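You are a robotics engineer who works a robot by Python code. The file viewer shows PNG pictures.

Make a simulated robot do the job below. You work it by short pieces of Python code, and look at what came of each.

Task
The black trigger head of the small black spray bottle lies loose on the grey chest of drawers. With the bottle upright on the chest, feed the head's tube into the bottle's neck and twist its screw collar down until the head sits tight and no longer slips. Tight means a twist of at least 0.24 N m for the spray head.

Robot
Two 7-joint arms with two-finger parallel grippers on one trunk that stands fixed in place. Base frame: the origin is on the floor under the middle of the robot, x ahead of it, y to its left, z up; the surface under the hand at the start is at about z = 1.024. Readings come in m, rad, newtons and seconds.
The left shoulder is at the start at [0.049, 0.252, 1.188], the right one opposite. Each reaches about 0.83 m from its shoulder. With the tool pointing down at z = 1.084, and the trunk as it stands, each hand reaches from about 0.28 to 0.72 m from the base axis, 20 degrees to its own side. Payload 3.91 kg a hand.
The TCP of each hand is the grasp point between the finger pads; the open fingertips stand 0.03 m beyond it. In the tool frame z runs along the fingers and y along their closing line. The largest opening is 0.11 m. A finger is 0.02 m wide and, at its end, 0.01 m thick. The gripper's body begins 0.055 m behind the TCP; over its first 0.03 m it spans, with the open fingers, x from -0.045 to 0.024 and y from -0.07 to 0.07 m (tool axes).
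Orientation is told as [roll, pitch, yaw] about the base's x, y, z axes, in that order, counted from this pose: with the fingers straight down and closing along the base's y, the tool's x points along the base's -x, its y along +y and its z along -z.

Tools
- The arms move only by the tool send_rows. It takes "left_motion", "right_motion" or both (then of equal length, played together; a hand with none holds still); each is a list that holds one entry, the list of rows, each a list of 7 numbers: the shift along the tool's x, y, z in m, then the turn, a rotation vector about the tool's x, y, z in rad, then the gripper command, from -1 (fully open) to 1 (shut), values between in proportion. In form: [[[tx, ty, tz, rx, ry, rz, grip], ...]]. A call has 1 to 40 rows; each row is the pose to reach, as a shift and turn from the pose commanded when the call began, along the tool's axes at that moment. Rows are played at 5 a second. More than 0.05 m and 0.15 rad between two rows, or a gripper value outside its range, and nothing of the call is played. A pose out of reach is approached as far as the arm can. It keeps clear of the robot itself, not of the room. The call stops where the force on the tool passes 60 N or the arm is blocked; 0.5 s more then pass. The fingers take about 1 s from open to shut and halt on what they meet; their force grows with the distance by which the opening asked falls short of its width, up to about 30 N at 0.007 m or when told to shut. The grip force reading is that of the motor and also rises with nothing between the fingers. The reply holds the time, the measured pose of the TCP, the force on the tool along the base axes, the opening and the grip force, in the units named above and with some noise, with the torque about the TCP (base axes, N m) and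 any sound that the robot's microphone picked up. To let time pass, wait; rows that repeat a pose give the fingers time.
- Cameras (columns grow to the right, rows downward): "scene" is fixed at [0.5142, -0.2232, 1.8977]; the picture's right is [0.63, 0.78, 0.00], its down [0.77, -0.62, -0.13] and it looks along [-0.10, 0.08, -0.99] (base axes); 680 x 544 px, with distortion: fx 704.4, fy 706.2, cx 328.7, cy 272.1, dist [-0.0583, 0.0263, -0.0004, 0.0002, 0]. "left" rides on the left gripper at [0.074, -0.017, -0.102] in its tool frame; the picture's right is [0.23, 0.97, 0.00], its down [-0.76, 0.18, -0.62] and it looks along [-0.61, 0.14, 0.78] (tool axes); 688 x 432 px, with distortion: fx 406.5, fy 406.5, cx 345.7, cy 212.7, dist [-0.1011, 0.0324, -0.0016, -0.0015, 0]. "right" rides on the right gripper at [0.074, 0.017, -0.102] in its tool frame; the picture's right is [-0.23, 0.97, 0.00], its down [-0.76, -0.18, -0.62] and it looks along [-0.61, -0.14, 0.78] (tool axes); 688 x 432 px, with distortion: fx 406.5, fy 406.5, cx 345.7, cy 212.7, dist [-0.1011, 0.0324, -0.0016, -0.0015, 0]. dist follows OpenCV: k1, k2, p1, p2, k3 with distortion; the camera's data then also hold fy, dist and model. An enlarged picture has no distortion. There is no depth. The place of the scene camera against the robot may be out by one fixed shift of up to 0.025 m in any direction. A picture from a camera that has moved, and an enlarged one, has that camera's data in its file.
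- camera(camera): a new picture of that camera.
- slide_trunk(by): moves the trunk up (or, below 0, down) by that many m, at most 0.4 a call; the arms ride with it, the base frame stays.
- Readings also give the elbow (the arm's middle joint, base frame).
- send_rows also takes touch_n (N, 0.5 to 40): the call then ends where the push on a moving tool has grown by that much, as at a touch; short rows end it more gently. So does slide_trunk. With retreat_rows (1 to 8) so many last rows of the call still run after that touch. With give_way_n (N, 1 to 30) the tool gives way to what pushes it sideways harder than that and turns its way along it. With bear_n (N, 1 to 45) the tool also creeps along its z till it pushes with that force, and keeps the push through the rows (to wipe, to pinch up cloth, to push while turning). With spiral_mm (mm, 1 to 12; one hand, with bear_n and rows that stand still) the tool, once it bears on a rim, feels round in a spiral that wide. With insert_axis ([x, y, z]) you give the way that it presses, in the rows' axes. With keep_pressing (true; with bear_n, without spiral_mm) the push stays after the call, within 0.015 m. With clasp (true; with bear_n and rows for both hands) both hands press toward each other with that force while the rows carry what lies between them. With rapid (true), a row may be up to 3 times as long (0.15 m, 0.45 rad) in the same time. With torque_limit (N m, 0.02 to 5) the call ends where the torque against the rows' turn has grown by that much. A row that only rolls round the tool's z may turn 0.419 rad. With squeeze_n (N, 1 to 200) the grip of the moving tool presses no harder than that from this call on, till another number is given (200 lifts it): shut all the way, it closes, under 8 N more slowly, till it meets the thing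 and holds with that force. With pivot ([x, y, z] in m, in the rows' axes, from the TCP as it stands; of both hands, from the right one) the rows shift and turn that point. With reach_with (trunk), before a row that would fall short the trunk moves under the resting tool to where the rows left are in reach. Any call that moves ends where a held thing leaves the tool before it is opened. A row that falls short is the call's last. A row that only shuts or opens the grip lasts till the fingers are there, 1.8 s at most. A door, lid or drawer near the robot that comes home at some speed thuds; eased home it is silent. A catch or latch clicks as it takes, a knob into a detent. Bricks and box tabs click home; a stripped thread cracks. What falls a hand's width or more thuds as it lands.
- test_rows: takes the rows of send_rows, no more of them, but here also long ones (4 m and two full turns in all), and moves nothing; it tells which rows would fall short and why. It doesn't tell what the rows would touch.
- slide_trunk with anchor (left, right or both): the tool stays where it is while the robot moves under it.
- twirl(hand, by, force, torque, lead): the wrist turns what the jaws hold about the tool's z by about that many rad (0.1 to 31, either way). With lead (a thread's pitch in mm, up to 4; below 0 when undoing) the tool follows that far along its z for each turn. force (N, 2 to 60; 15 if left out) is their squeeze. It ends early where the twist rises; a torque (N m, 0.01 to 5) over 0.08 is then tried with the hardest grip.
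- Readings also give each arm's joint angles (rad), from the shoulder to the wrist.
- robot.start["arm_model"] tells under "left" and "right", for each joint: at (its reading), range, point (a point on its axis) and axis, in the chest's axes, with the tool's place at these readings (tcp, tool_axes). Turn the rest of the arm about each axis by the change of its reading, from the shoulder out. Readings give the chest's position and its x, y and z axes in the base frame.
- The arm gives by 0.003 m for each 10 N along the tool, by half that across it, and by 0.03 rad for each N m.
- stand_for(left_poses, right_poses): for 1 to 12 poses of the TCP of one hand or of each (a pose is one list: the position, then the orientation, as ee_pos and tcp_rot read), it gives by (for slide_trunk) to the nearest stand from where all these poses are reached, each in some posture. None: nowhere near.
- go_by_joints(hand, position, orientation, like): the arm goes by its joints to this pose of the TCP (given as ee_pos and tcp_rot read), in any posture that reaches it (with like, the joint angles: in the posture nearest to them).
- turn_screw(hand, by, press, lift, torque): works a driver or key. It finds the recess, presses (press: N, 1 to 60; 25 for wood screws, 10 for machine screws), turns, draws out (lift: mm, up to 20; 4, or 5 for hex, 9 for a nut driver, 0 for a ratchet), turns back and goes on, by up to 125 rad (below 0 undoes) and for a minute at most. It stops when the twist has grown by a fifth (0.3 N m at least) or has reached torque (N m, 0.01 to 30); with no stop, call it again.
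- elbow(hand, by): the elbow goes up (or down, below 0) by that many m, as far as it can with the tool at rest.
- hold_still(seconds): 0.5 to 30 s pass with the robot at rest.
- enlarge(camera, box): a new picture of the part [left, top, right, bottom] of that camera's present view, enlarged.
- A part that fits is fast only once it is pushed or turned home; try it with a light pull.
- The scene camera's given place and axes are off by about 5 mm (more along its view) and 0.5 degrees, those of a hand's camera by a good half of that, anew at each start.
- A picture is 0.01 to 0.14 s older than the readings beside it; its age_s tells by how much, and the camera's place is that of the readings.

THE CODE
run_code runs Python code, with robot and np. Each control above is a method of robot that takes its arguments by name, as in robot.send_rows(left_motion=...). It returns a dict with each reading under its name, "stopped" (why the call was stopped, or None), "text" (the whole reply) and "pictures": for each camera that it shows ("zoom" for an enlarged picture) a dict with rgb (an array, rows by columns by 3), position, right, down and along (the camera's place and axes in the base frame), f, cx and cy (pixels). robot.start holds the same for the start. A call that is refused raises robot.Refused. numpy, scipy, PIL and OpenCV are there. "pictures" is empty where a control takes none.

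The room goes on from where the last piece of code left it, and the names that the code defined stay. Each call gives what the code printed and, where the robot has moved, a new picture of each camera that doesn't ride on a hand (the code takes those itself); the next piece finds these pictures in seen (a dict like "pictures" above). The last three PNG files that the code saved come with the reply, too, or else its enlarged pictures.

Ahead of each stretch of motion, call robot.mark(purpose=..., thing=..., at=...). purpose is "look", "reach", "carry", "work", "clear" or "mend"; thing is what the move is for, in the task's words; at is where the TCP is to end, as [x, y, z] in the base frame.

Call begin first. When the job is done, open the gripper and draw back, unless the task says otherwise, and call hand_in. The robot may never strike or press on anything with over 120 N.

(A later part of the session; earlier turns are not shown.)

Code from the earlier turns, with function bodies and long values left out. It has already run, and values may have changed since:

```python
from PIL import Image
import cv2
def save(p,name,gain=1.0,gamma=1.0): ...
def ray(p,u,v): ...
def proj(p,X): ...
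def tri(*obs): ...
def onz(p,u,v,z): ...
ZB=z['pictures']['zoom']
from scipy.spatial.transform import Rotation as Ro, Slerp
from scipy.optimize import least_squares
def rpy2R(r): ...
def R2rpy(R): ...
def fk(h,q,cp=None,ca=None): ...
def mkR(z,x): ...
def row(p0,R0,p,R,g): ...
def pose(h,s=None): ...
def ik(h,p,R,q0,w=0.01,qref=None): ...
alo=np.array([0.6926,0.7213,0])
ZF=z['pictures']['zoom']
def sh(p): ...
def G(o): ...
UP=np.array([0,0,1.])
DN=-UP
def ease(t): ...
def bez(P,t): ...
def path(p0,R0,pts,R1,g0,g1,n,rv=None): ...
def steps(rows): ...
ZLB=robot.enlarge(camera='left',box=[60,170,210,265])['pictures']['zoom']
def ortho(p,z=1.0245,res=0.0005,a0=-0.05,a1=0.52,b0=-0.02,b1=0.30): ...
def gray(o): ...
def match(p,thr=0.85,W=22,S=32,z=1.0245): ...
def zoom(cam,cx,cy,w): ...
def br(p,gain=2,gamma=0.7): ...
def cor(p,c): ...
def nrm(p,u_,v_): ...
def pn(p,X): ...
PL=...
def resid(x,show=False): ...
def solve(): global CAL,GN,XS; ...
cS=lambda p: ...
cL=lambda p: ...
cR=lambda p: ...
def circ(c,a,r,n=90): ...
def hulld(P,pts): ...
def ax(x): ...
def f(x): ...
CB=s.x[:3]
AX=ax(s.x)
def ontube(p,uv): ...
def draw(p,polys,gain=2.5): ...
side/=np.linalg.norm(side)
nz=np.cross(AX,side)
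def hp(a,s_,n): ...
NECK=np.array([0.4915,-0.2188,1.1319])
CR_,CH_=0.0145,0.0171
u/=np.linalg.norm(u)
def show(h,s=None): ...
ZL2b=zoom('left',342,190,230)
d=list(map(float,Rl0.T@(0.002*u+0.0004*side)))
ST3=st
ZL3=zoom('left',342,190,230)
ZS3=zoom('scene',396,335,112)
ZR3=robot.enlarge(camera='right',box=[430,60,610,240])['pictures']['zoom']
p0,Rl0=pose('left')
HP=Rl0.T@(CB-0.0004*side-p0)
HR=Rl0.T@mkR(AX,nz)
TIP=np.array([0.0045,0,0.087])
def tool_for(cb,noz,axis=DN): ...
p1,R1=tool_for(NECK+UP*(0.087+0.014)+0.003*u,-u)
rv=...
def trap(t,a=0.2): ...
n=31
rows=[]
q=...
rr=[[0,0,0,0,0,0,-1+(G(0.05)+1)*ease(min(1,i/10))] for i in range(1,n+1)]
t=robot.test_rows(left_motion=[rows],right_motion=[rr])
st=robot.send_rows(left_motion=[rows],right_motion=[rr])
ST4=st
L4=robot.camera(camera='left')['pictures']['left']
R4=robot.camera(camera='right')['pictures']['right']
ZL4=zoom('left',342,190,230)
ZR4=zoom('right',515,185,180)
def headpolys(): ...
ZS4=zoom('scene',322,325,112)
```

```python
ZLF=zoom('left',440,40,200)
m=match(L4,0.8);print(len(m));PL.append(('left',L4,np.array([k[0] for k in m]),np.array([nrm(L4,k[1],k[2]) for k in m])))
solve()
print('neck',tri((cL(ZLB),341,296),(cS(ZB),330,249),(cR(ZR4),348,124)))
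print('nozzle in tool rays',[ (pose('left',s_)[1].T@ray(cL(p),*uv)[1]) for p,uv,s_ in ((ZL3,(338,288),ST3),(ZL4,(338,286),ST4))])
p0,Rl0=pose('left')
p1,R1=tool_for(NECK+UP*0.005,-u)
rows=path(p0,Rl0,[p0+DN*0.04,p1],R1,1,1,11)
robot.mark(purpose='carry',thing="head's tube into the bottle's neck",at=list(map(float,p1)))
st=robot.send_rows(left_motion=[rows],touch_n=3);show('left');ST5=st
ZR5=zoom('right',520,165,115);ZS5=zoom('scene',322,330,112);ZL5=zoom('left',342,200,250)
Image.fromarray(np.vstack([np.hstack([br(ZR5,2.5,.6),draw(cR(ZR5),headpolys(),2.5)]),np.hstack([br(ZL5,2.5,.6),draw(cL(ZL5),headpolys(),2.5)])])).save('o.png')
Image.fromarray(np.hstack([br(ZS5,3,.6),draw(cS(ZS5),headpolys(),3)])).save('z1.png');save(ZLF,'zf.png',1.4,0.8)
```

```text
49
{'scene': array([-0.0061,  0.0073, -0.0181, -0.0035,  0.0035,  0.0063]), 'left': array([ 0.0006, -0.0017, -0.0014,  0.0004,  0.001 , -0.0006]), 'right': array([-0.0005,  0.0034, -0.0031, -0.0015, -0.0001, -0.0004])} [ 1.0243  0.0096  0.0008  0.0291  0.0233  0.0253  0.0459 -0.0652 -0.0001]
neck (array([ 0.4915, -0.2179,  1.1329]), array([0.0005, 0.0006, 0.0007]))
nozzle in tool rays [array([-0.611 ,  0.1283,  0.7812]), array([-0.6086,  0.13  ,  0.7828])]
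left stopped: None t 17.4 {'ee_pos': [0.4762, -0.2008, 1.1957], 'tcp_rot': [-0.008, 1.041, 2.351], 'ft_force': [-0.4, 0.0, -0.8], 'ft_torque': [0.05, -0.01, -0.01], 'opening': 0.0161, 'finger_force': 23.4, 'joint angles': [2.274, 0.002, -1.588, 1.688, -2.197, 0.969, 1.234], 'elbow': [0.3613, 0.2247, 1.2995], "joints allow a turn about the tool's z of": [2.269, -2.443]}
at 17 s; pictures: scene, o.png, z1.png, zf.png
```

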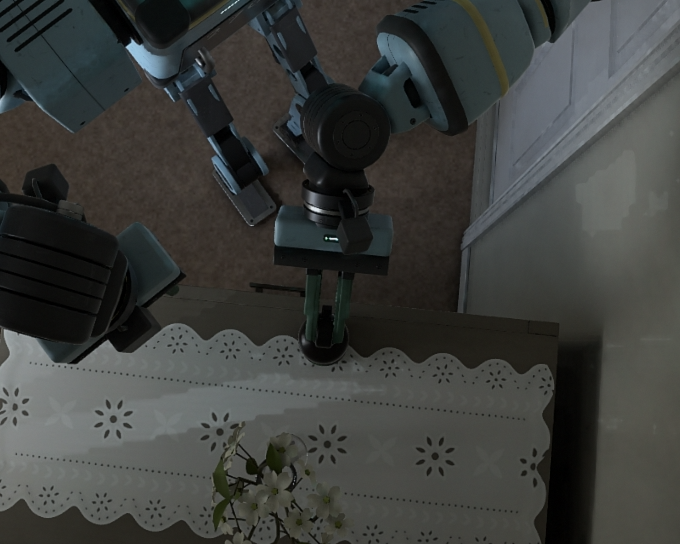

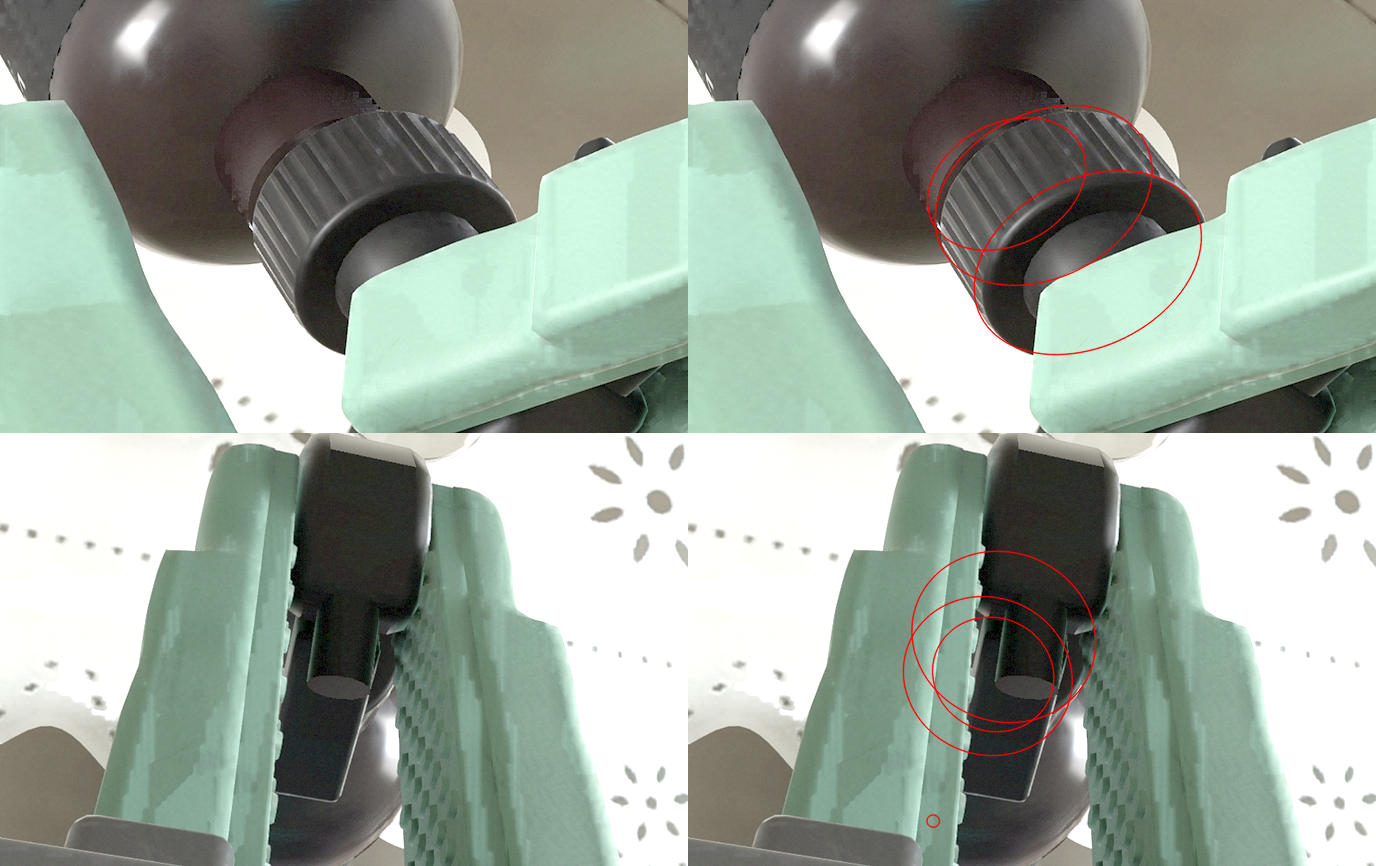

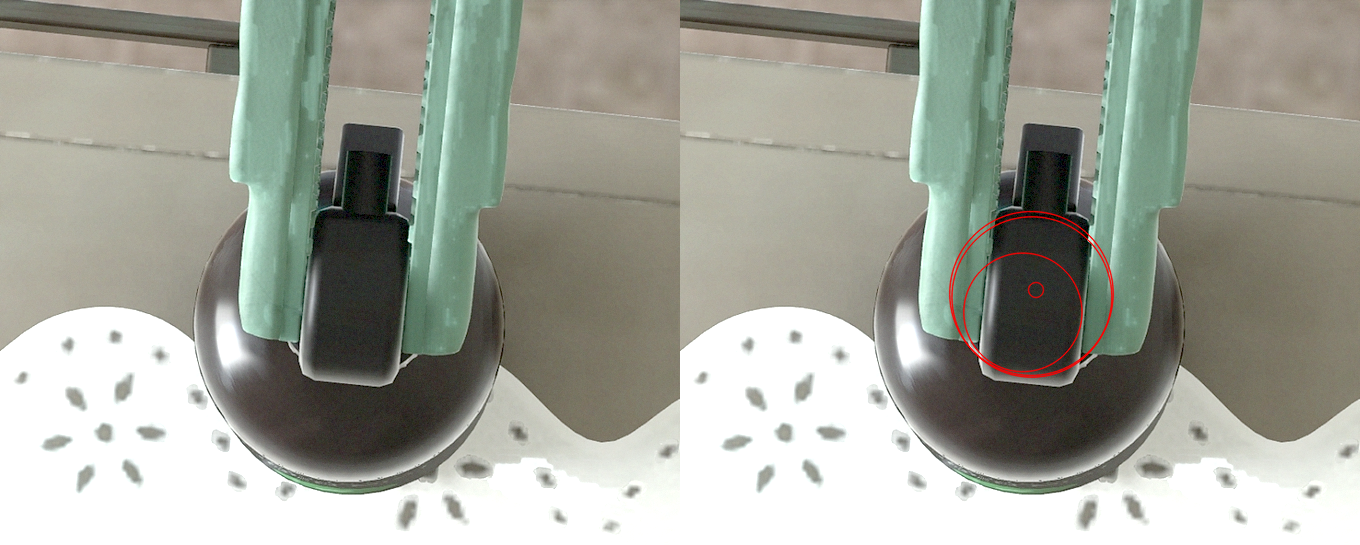

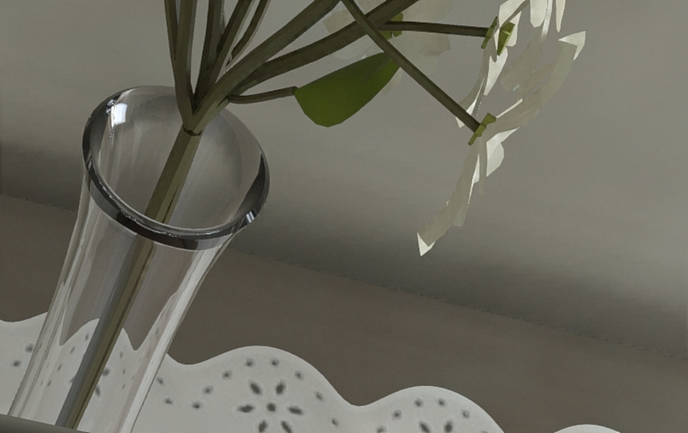

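```python
def fitcyl(sil,x0,axis=DN,r=None,h=CH_):
    def f(x):
        rr=x[3] if r is None else r;o=[]
        for p,pts in sil:
            P=proj(p,np.vstack([circ(x[:3],axis,rr),circ(x[:3]-axis*h,axis,rr)]));o+=list(hulld(P,pts)*np.linalg.norm(x[:3]-p['position'])/p['f']*1000)
        return o
    s=least_squares(f,x0,x_scale=0.001);return s.x,s.fun.round(2)
P,R=pose('left');print('model',P+R@HP,(R@HR)[:,2])
c5=fitcyl([(cR(ZR5),[(252,228),(290,305),(265,182),(300,140),(345,117),(392,110),(430,118),(455,137),(505,200),(320,342),(344,353)]),(cS(ZS5),[(290,344),(298,353),(417,355),(401,370)])],np.r_[P+R@HP,0.0145]);print(c5)
nk=fitcyl([(cS(ZB),[(255,249),(406,249),(330,173.5),(330,325)]),(cR(ZR4),[(293,136),(403,108),(330,169),(365,80)])],np.r_[NECK,0.011],h=0.0003);print(nk)
print('neck scene/right',tri((cS(ZB),330,249),(cR(ZR4),348,124)))
print('shroud',onz(cS(ZS5),356,296,1.192),'nozzle',onz(cS(ZS5),370,153,1.19),'trigger',onz(cS(ZS5),374,126,1.166))
print('flower',tri((cL(ZLF),482,128),(cS(ZF),155,183)),tri((cL(ZLF),421,254),(cS(ZF),200,64)),tri((cL(ZLF),584,33),(cS(ZF),200,64)),tri((cL(ZLF),482,128),(cS(ZF),175,148)))
for uv in [(358,106),(383,114),(305,126),(412,172),(200,64),(203,112),(415,213),(513,298)]:
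    print(uv,[round(float(np.linalg.norm((onz(cS(ZF),*uv,z)-NECK)[:2])),3) for z in(1.2,1.24,1.28,1.32,1.38)],np.degrees(np.arctan2(*(onz(cS(ZF),*uv,1.28)-NECK)[1::-1])))
Image.fromarray(br(ZR4,4,.6)[30:200,250:440]).resize((950,850),Image.BICUBIC).save('o.png')
```

```text
model [ 0.4906 -0.2159  1.1379] [-0.0046  0.004  -1.    ]
(array([ 0.4918, -0.215 ,  1.1374,  0.0146]), array([-0.05, -0.14, -0.25,  0.06, -0.03, -0.1 , -0.08, -0.06,  0.15, -0.28, -0.25,  0.47,  0.29, -0.01,  0.34]))
(array([ 0.4915, -0.218 ,  1.1341,  0.0113]), array([-0.01, -0.43, -0.7 ,  0.23,  0.07,  0.77, -0.2 ,  0.09]))
neck scene/right (array([ 0.4914, -0.2181,  1.134 ]), array([0.0005, 0.0005]))
shroud [ 0.4929 -0.2165  1.192 ] nozzle [ 0.4756 -0.1993  1.19  ] trigger [ 0.4709 -0.1946  1.166 ]
flower (array([ 0.5249, -0.3527,  1.2528]), array([0.0006, 0.0006])) (array([ 0.5111, -0.3274,  1.249 ]), array([0.0007, 0.0007])) (array([ 0.51  , -0.3212,  1.2977]), array([0.0011, 0.0011])) (array([ 0.5214, -0.3427,  1.2606]), array([0.0007, 0.0007]))
(358, 106) [0.105, 0.101, 0.096, 0.092, 0.085] -59.119404877082964
(383, 114) [0.105, 0.1, 0.096, 0.092, 0.085] -55.56826817075972
(305, 126) [0.115, 0.11, 0.105, 0.1, 0.092] -64.45315188134948
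(412, 172) [0.117, 0.112, 0.107, 0.102, 0.095] -50.20394838144089
(200, 64) [0.117, 0.112, 0.106, 0.101, 0.093] -79.50745907156652
(203, 112) [0.126, 0.12, 0.114, 0.108, 0.1] -75.70993658905338
(415, 213) [0.127, 0.121, 0.116, 0.11, 0.102] -48.99540829672035
(513, 298) [0.146, 0.139, 0.133, 0.126, 0.117] -38.14031070307807
at 17 s; pictures: o.png
```

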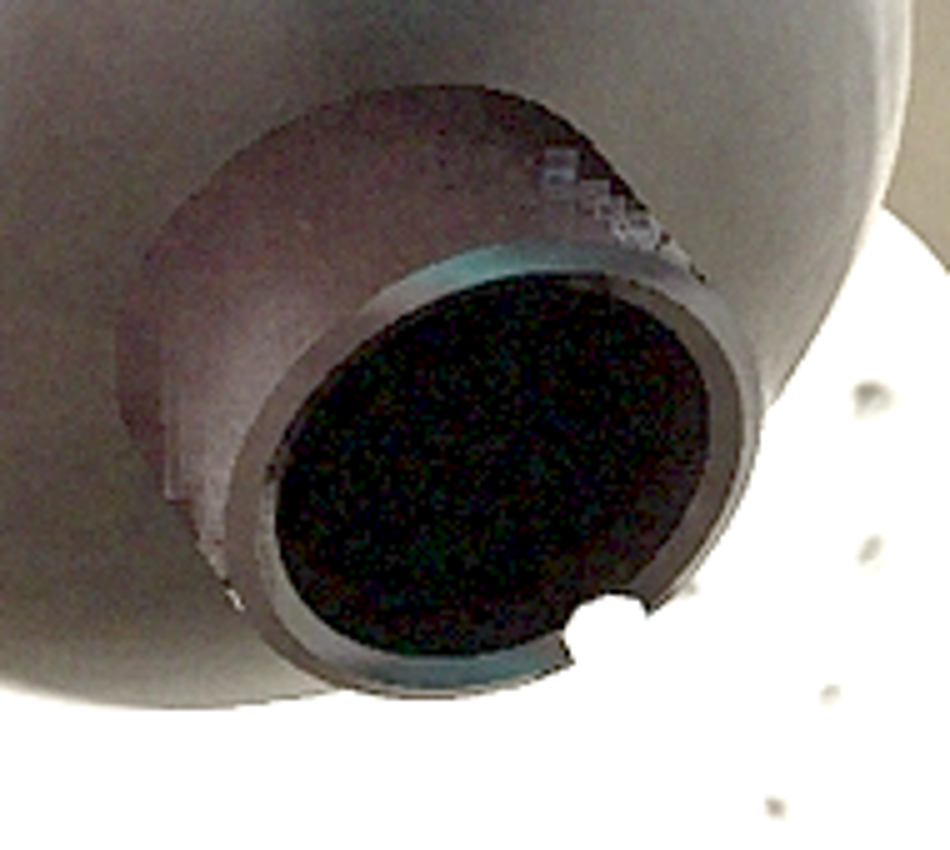

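```python
NECK=np.array([0.4915,-0.2181,1.1335])
P,R=pose('left');HP=R.T@(c5[0][:3]-P)
def rel(h,d,g,rv=(0,0,0)):
    R=pose(h)[1];return list(map(float,np.r_[R.T@np.array(d,float),R.T@np.array(rv,float),g]))
robot.mark(purpose='carry',thing="screw collar onto the bottle's neck",at=list(map(float,P+[-0.0003,-0.003,-0.012])))
st=robot.send_rows(left_motion=[[rel('left',[-0.0002,-0.0018,-0.0005],1),rel('left',[-0.0003,-0.003,-0.0015],1)]],touch_n=3);show('left')
P,R=pose('left');print('model',P+R@HP-NECK,(R@HR)[:,2])
def look5():
    global ZR5,ZS5
    ZR5=zoom('right',520,165,115);ZS5=zoom('scene',322,330,112)
    Image.fromarray(np.hstack([br(ZR5,2.5,.6),draw(cR(ZR5),headpolys(),2.5)])).save('o.png')
    Image.fromarray(np.hstack([br(ZS5,3,.6),draw(cS(ZS5),headpolys(),3)])).save('z1.png')
look5()
```

```text
left stopped: None t 18.2 {'ee_pos': [0.477, -0.2043, 1.194], 'tcp_rot': [-0.008, 1.041, 2.351], 'ft_force': [0.4, 0.0, 0.3], 'ft_torque': [0.02, 0.0, -0.04], 'opening': 0.0161, 'finger_force': 22.9, 'joint angles': [2.271, -0.007, -1.588, 1.679, -2.199, 0.969, 1.234], 'elbow': [0.361, 0.2194, 1.2971], "joints allow a turn about the tool's z of": [2.269, -2.443]}
model [ 0.0011 -0.0004  0.0022] [-0.0046  0.004  -1.    ]
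at 18 s; pictures: scene, o.png, z1.png
```

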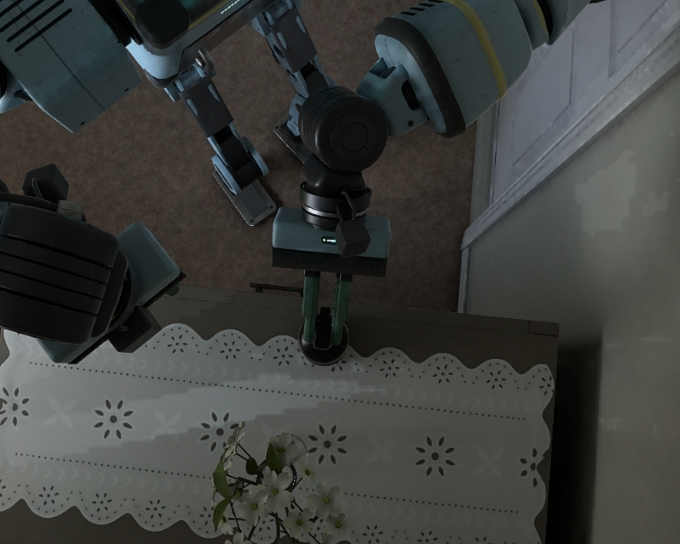

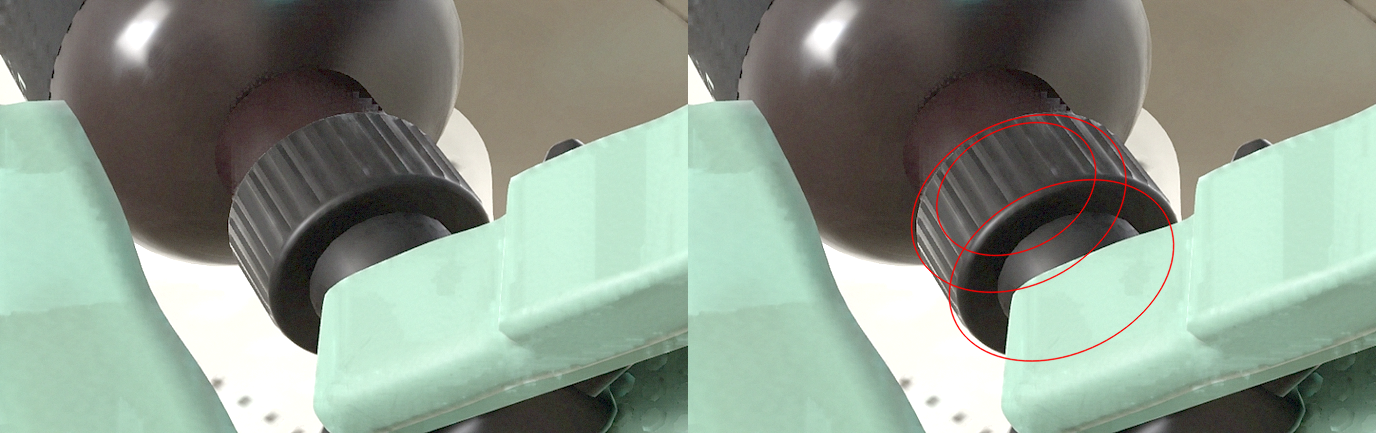

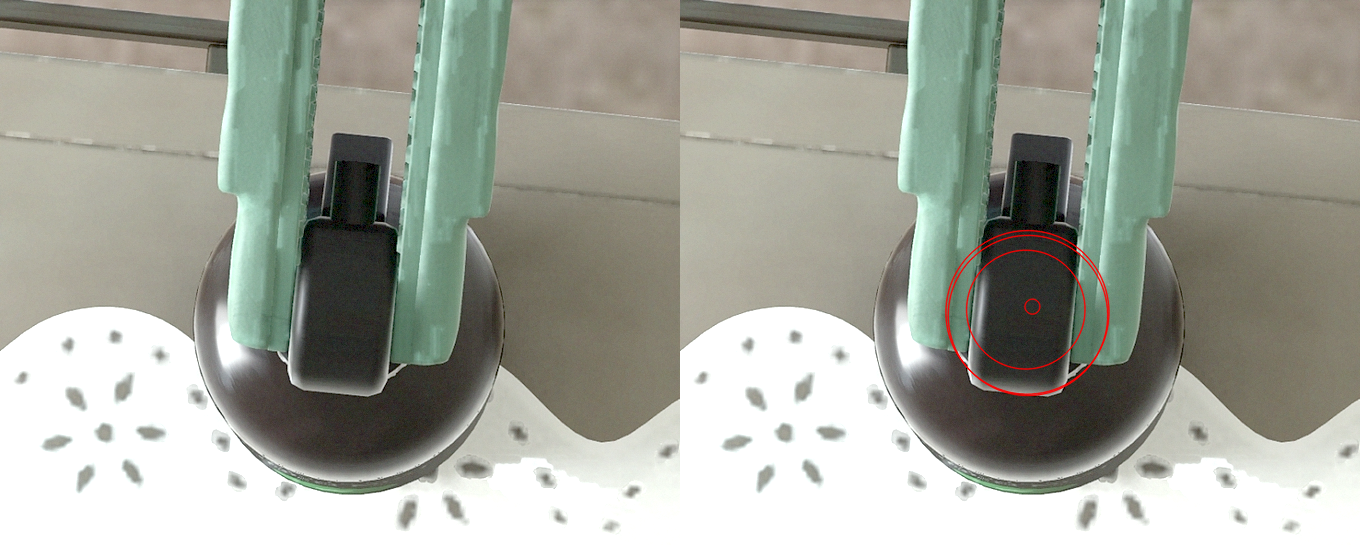

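```python
P6=pose('left')[0]
st=robot.send_rows(left_motion=[[rel('left',[0,0,-0.0015*i],1) for i in range(1,13)]],touch_n=2.5);show('left');print(st['text'][:300])
P,R=pose('left');print('model',P+R@HP-NECK,(R@HR)[:,2],P-P6)
look5()
```

```text
left stopped: stopped in row 4 (left hand): the force on the tool changed by as much as was asked; the commanded pose now lies on the row's line, as far along as the tool got t 19.5 {'ee_pos': [0.476, -0.2051, 1.192], 'tcp_rot': [-0.008, 1.041, 2.351], 'ft_force': [-0.6, -0.4, 0.9], 'ft_torque': [-0.01, 0.0, -0.03], 'opening': 0.0161, 'finger_force': 23.1, 'joint angles': [2.265, -0.007, -1.59, 1.681, -2.208, 0.969, 1.237], 'elbow': [0.3655, 0.22, 1.2959], "joints allow a turn about the tool's z of": [2.269, -2.443]}
clock: 19.5
left_ee_pos: [0.476, -0.2051, 1.192]
left_tcp_rot: [-0.008, 1.041, 2.351]
left_ft_force: [-0.6, -0.4, 0.9]
left_ft_torque: [-0.01, 0.0, -0.03]
left_opening: 0.0161
left_finger_force: 23.1
left_joint angles: [2.265, -0.007, -1.59, 1.681, -2.208, 0.969, 1.237]
left_elbow: [0.3655, 0.22, 1.
model [ 0.0001 -0.0012  0.0002] [-0.0046  0.004  -1.    ] [-0.001  -0.0008 -0.002 ]
at 20 s; pictures: scene, o.png, z1.png
```

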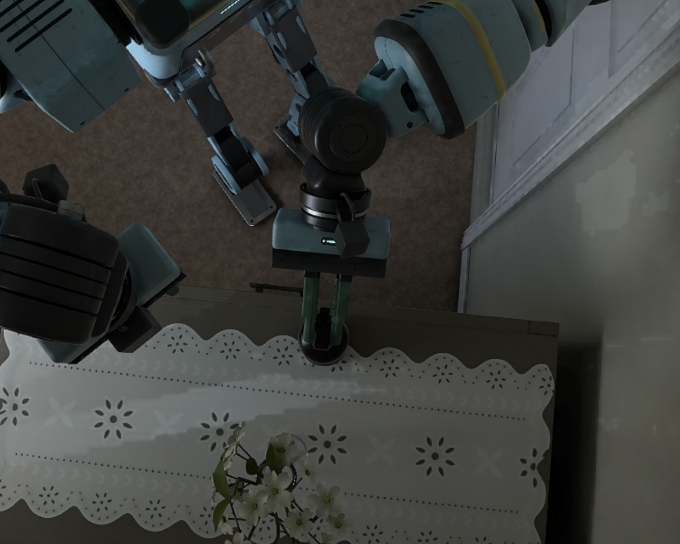

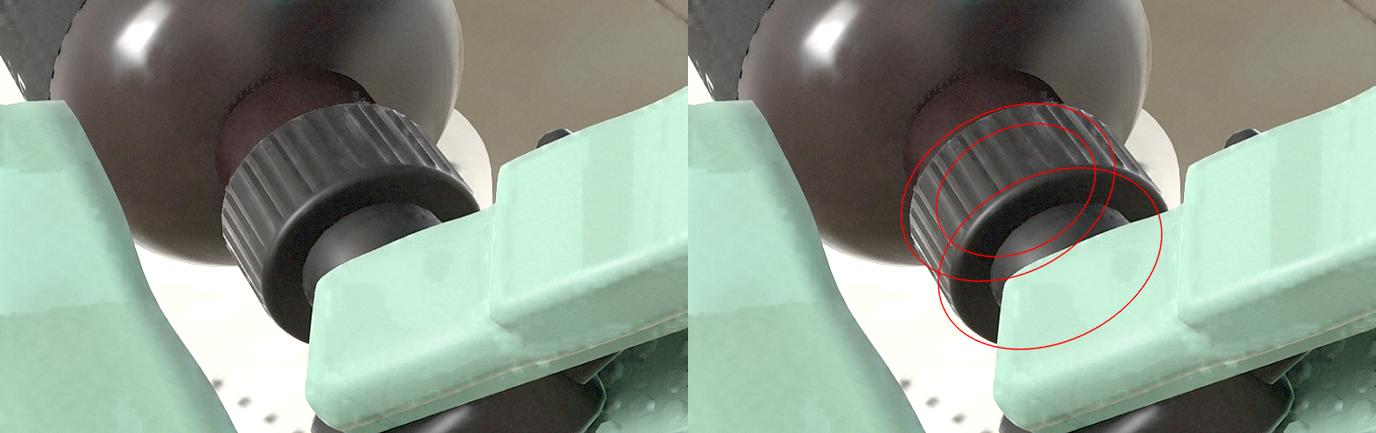

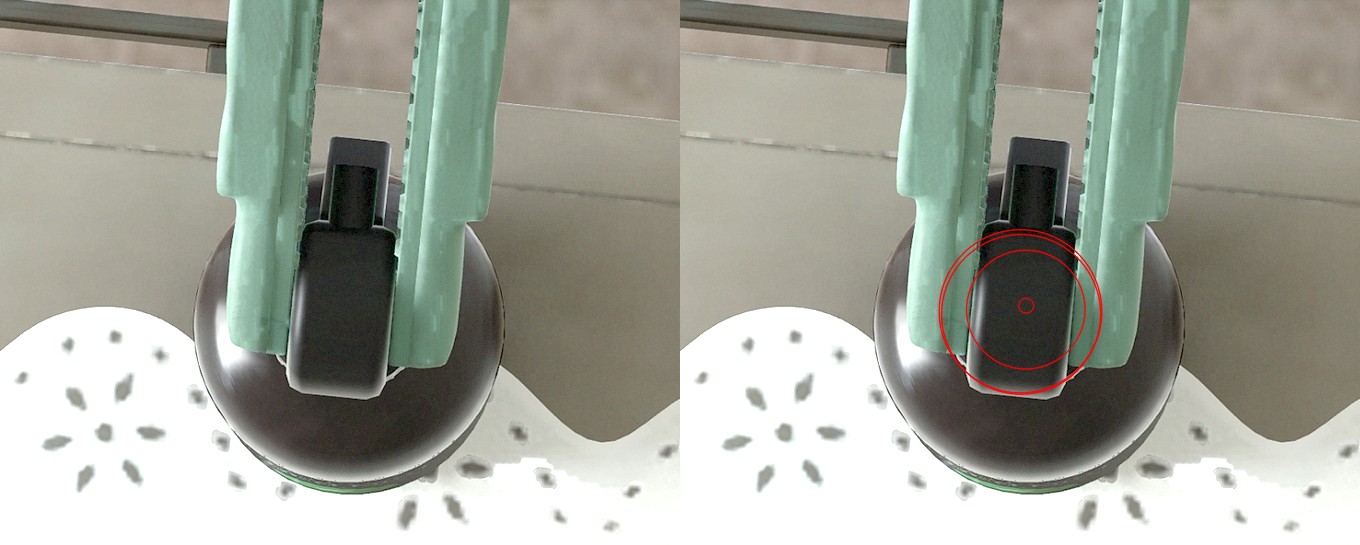

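```python
def avgzoom(cam,cx,cy,w,n=4):
    ps=[zoom(cam,cx,cy,w) for _ in range(n)];p=dict(ps[0]);p['rgb']=np.mean([q['rgb'].astype(float) for q in ps],0);return p
ZR6=avgzoom('right',520,165,115);ZS6=avgzoom('scene',322,330,112)
def crop(p,x0,y0,x1,y1,k,gain,polys=(),gamma=.6):
    im=cv2.resize(br(p,gain,gamma)[y0:y1,x0:x1],None,fx=k,fy=k,interpolation=cv2.INTER_CUBIC)
    for j,Q in enumerate(polys):
        for a in ((proj(p,Q)-[x0,y0]+0.5)*k-0.5): cv2.circle(im,tuple(int(v) for v in np.round(a)),1,[(255,0,0),(0,255,0)][(j//2)%2],-1)
    return im
c6=np.array([0.4915,-0.2181,1.1335])
pl=[circ(c6,UP,0.0145),circ(c6+UP*0.0165,UP,0.0145),circ(NECK,UP,0.0112),circ(NECK-UP*0.0148,UP,0.0112)]
Image.fromarray(crop(cR(ZR6),190,50,510,360,3,3,pl)).save('o.png')
Image.fromarray(crop(cS(ZS6),230,200,460,420,4,4,pl)).save('z1.png')
Image.fromarray(np.hstack([crop(cS(ZB),230,150,430,350,4,4,pl[2:]),crop(cR(ZR4),240,10,440,210,4,4,pl[2:])])).save('z2.png')
```

```text
at 20 s; pictures: o.png, z1.png, z2.png
```

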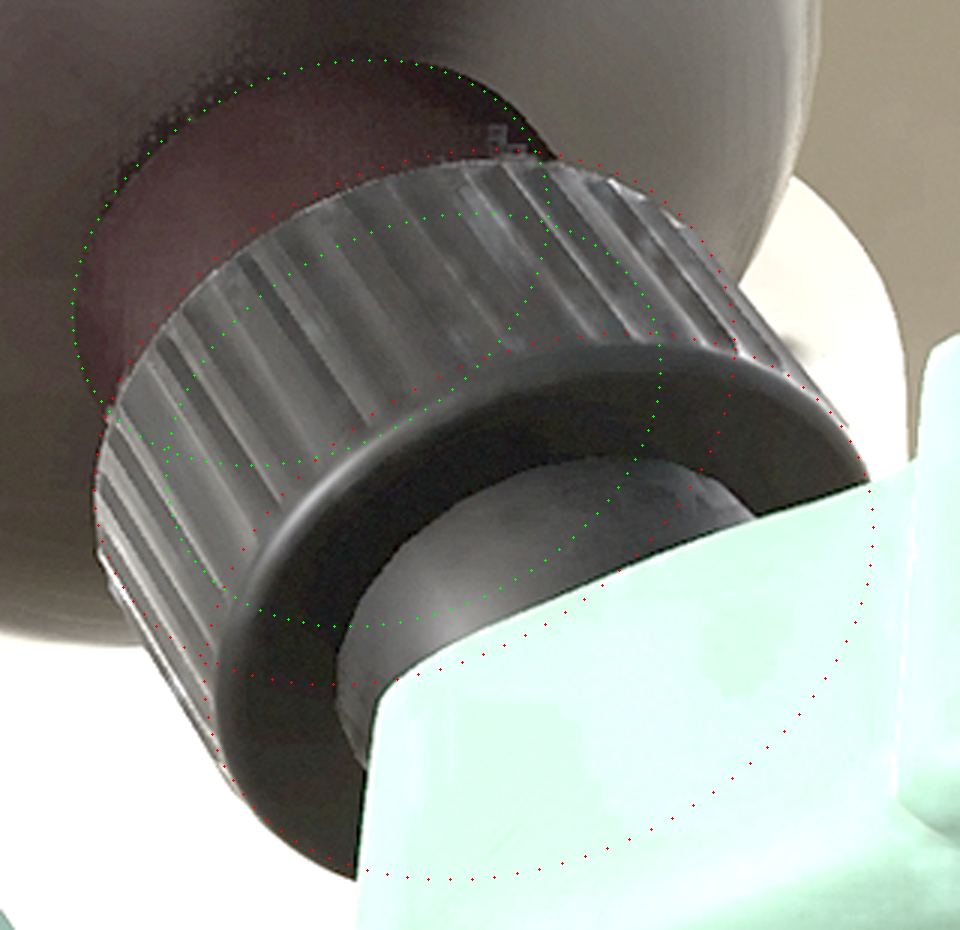

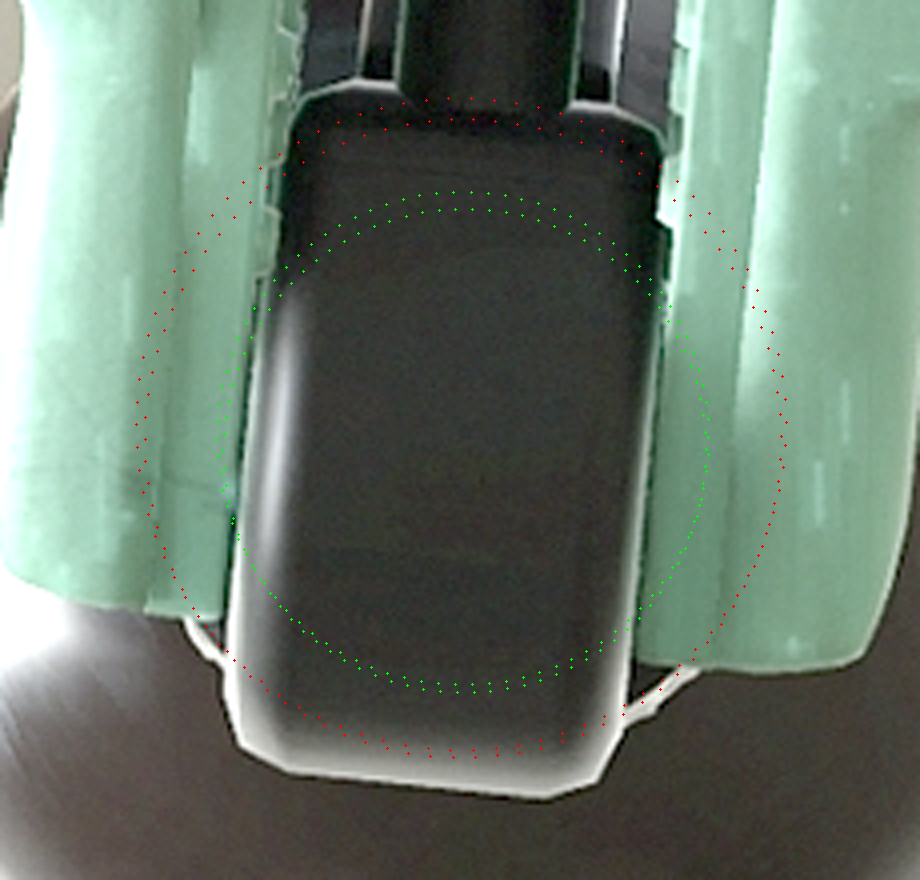

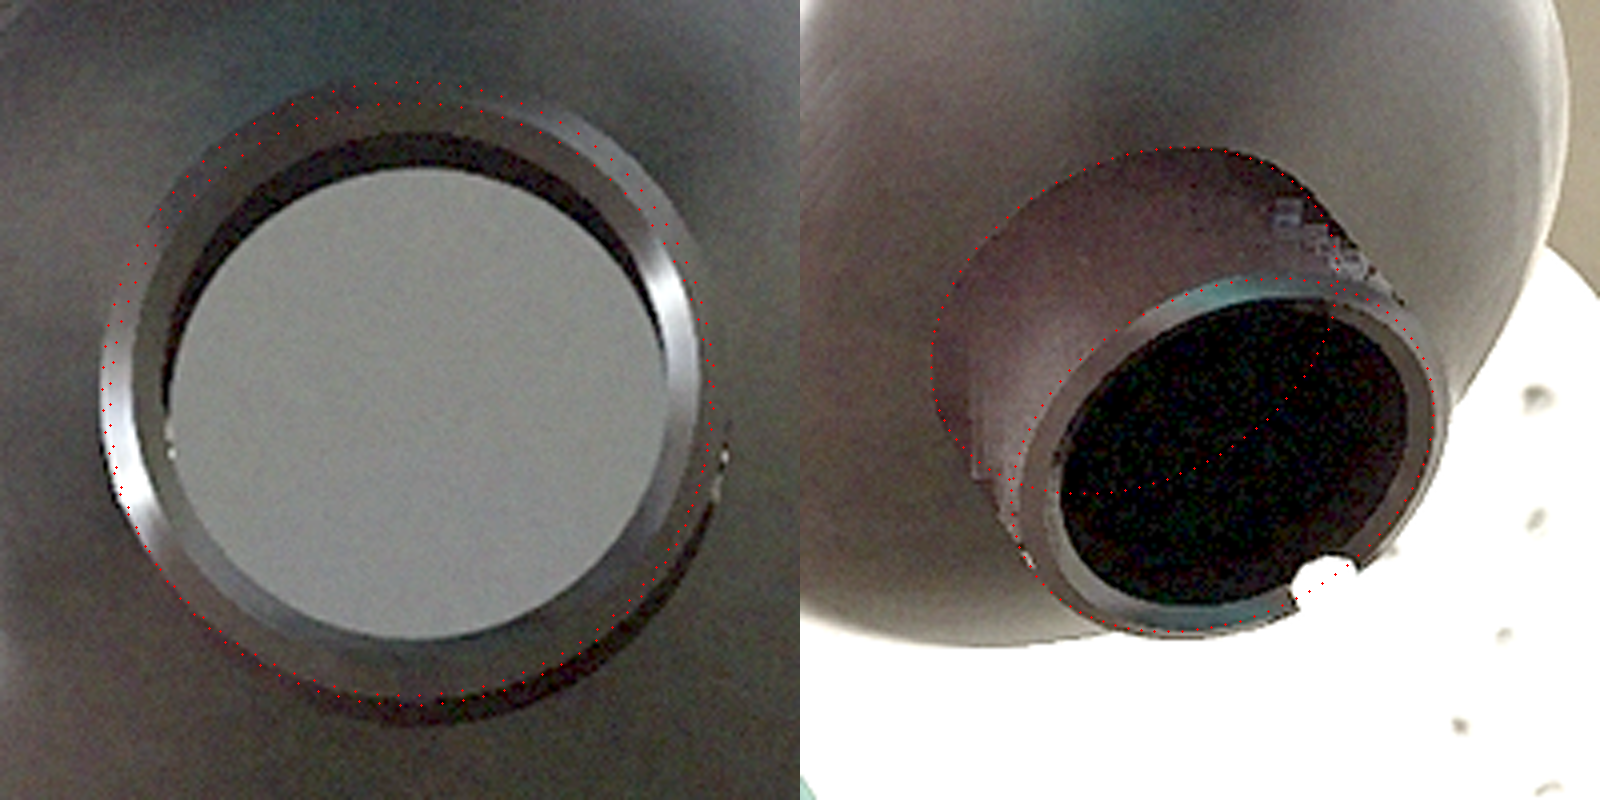

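```python
dxy=np.array([-0.0001,0.0006,0])
st=robot.send_rows(left_motion=[[rel('left',dxy+UP*0.0007,1)]+[rel('left',dxy+DN*0.0012*i,1) for i in range(0,13)]],touch_n=4);show('left')
P,R=pose('left');print('model',P+R@HP-NECK,(R@HR)[:,2],P-P6)
def look6():
    global ZR6,ZS6
    P,R=pose('left');ZR6=avgzoom('right',520,165,115,2);ZS6=avgzoom('scene',322,330,112,2)
    c6=np.r_[NECK[:2],(P+R@HP)[2]]
    pl=[circ(c6,UP,0.0145),circ(c6+UP*0.0165,UP,0.0145),circ(NECK,UP,0.0112),circ(NECK-UP*0.0148,UP,0.0112)]
    Image.fromarray(crop(cR(ZR6),170,20,510,360,3,3,pl)).save('o.png')
    Image.fromarray(crop(cS(ZS6),230,200,460,420,4,4,pl)).save('z1.png')
look6()
```

```text
left stopped: stopped in row 6 (left hand): the force on the tool changed by as much as was asked; the commanded pose now lies on the row's line, as far along as the tool got t 21.1 {'ee_pos': [0.4757, -0.2052, 1.192], 'tcp_rot': [-0.008, 1.041, 2.351], 'ft_force': [-1.0, 0.4, 1.0], 'ft_torque': [0.0, -0.03, 0.02], 'opening': 0.0161, 'finger_force': 23.1, 'joint angles': [2.265, -0.007, -1.588, 1.681, -2.208, 0.97, 1.236], 'elbow': [0.3644, 0.2184, 1.2941], "joints allow a turn about the tool's z of": [2.269, -2.443]}
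model [-0.0002 -0.0013  0.0002] [-0.0046  0.004  -1.    ] [-0.0013 -0.0009 -0.002 ]
at 21 s; pictures: scene, o.png, z1.png
```

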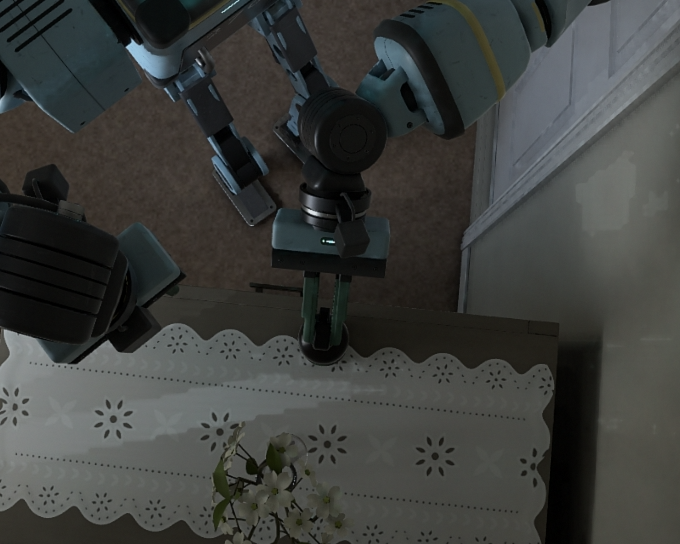

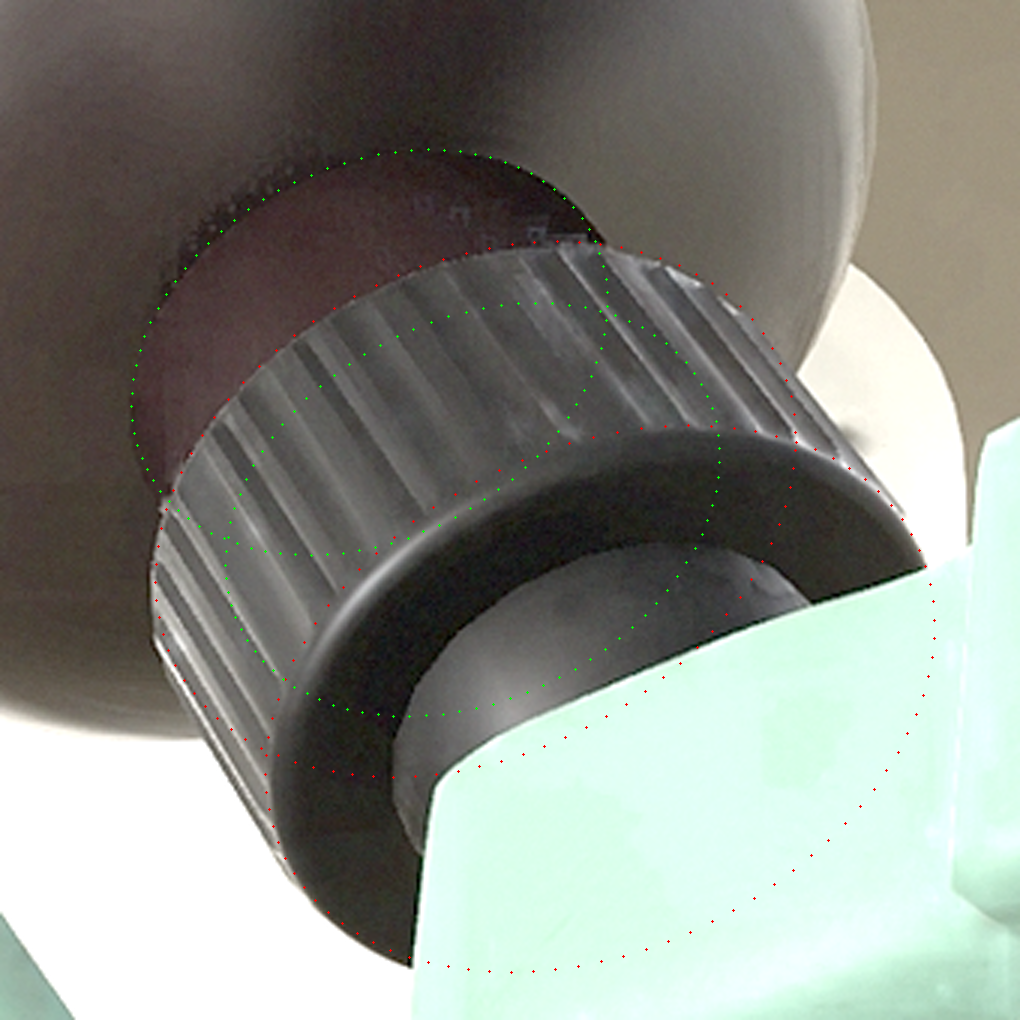

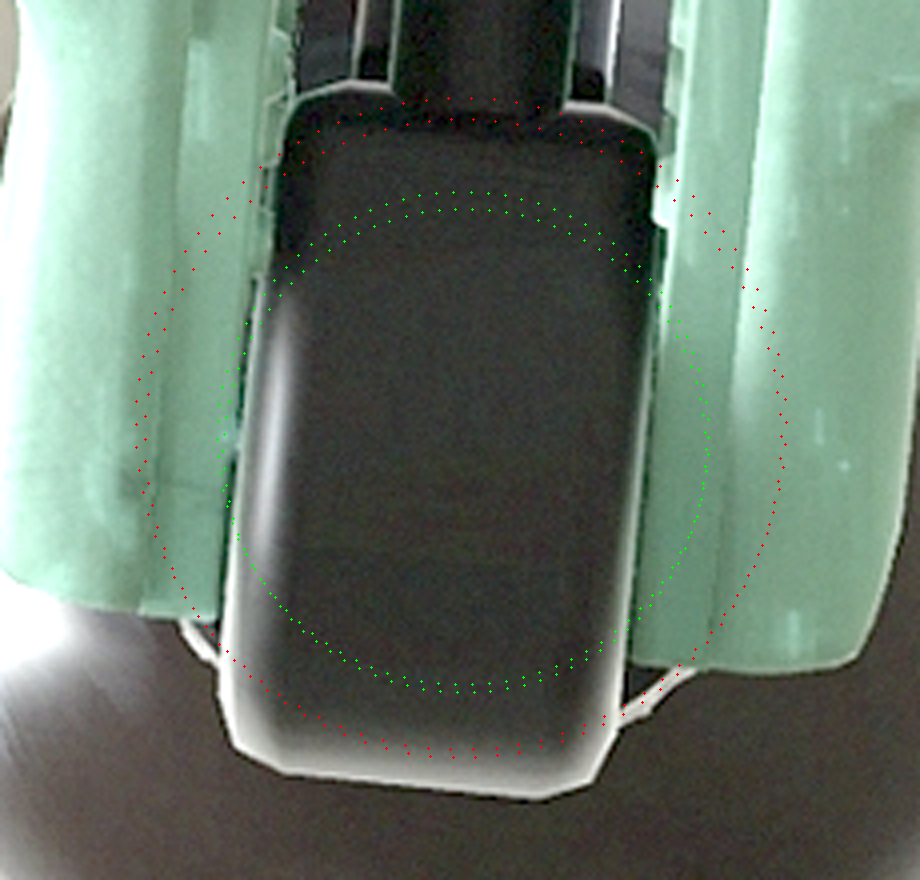

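```python
robot.mark(purpose='carry',thing="screw collar onto the bottle's neck",at=list(map(float,P+[0,0.001,-0.008])))
st=robot.send_rows(left_motion=[[rel('left',[0,0.0003,0.0015],1),rel('left',[0,0.0008,0.002],1)]]);show('left')
P,R=pose('left');print('model',P+R@HP-NECK,(R@HR)[:,2],P-P6)
look6()
```

```text
left stopped: None t 21.8 {'ee_pos': [0.4763, -0.2045, 1.192], 'tcp_rot': [-0.008, 1.041, 2.351], 'ft_force': [-0.5, 0.1, -0.3], 'ft_torque': [0.0, -0.02, -0.01], 'opening': 0.0161, 'finger_force': 23.1, 'joint angles': [2.267, -0.003, -1.587, 1.686, -2.204, 0.972, 1.234], 'elbow': [0.365, 0.2208, 1.2958], "joints allow a turn about the tool's z of": [2.269, -2.443]}
model [ 0.0004 -0.0006  0.0002] [-0.0046  0.004  -1.    ] [-0.0007 -0.0002 -0.002 ]
at 22 s; pictures: scene, o.png, z1.png
```

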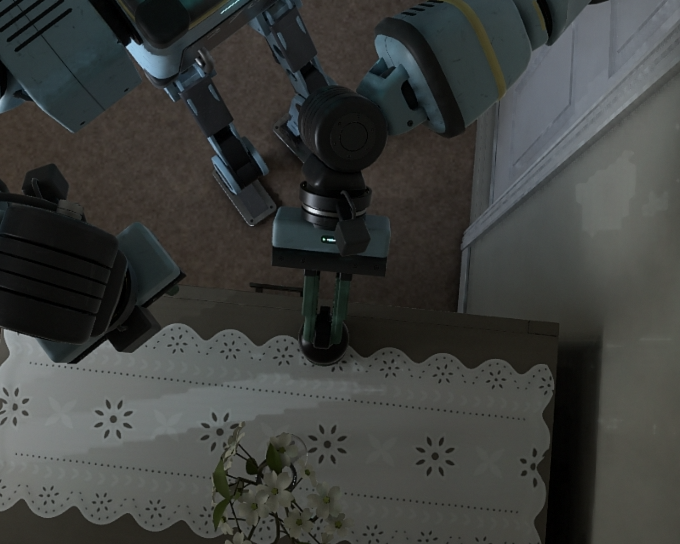

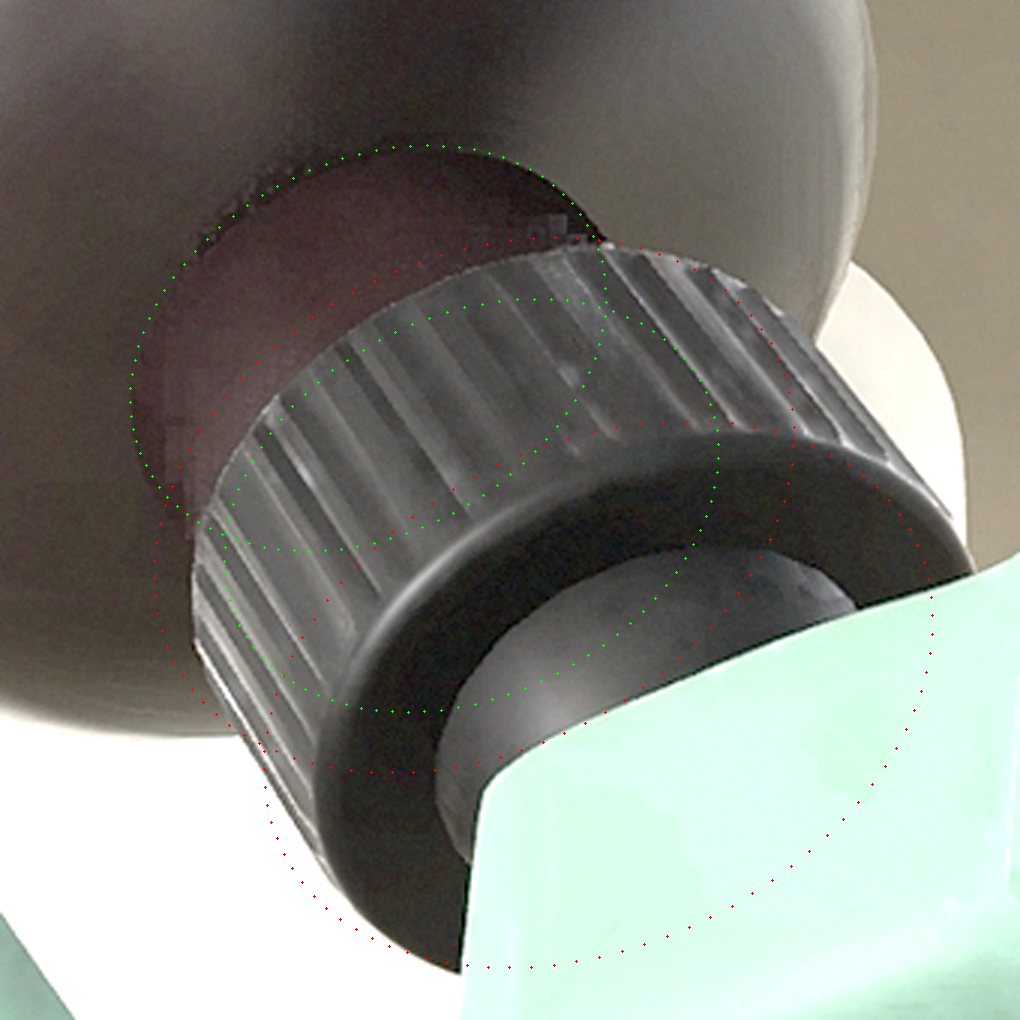

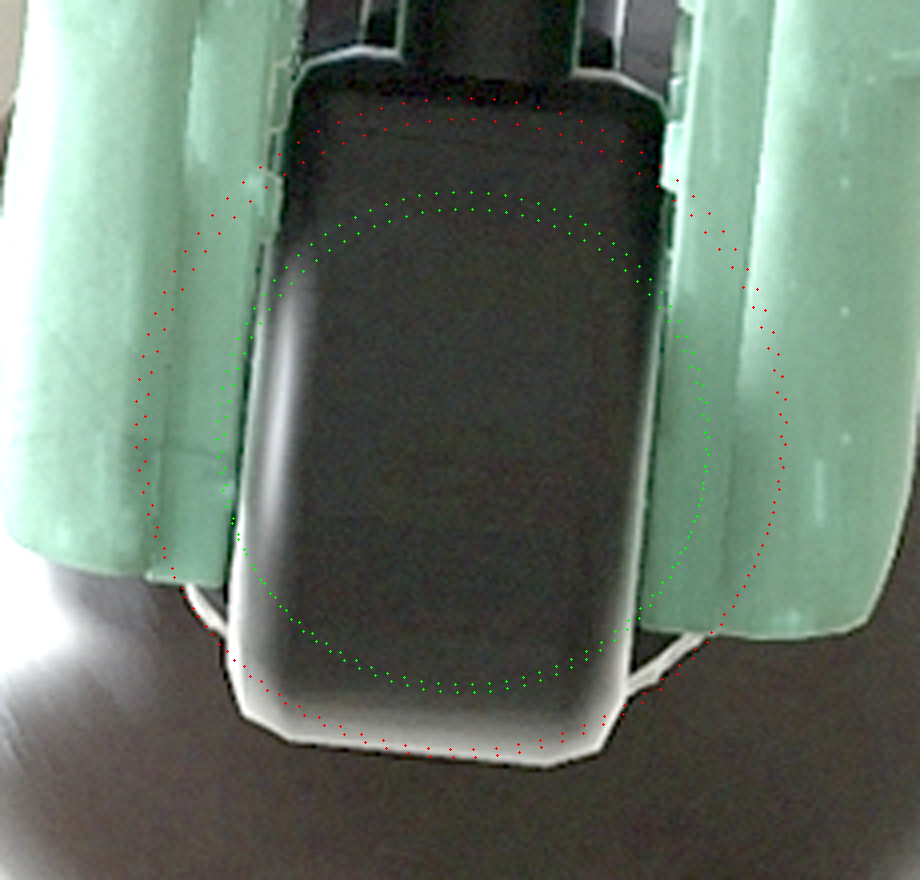

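```python
dxy=0.0006*side
st=robot.send_rows(left_motion=[[rel('left',dxy+DN*0.0003,1)]+[rel('left',dxy+DN*0.0012*i,1) for i in range(1,14)]],touch_n=4);show('left')
P,R=pose('left');print('model',P+R@HP-NECK,(R@HR)[:,2],P-P6)
look6()
```

```text
left stopped: stopped in row 7 (left hand): the force on the tool changed by as much as was asked; the commanded pose now lies on the row's line, as far along as the tool got t 23.7 {'ee_pos': [0.4754, -0.2031, 1.1915], 'tcp_rot': [-0.009, 1.044, 2.35], 'ft_force': [-0.4, -0.4, 0.8], 'ft_torque': [0.0, -0.05, -0.03], 'opening': 0.0161, 'finger_force': 23.1, 'joint angles': [2.262, -0.003, -1.587, 1.688, -2.213, 0.972, 1.237], 'elbow': [0.3635, 0.2201, 1.293], "joints allow a turn about the tool's z of": [2.269, -2.443]}
model [-0.0003  0.0007 -0.0002] [-0.0022  0.0022 -1.    ] [-0.0016  0.0012 -0.0025]
at 24 s; pictures: scene, o.png, z1.png
```

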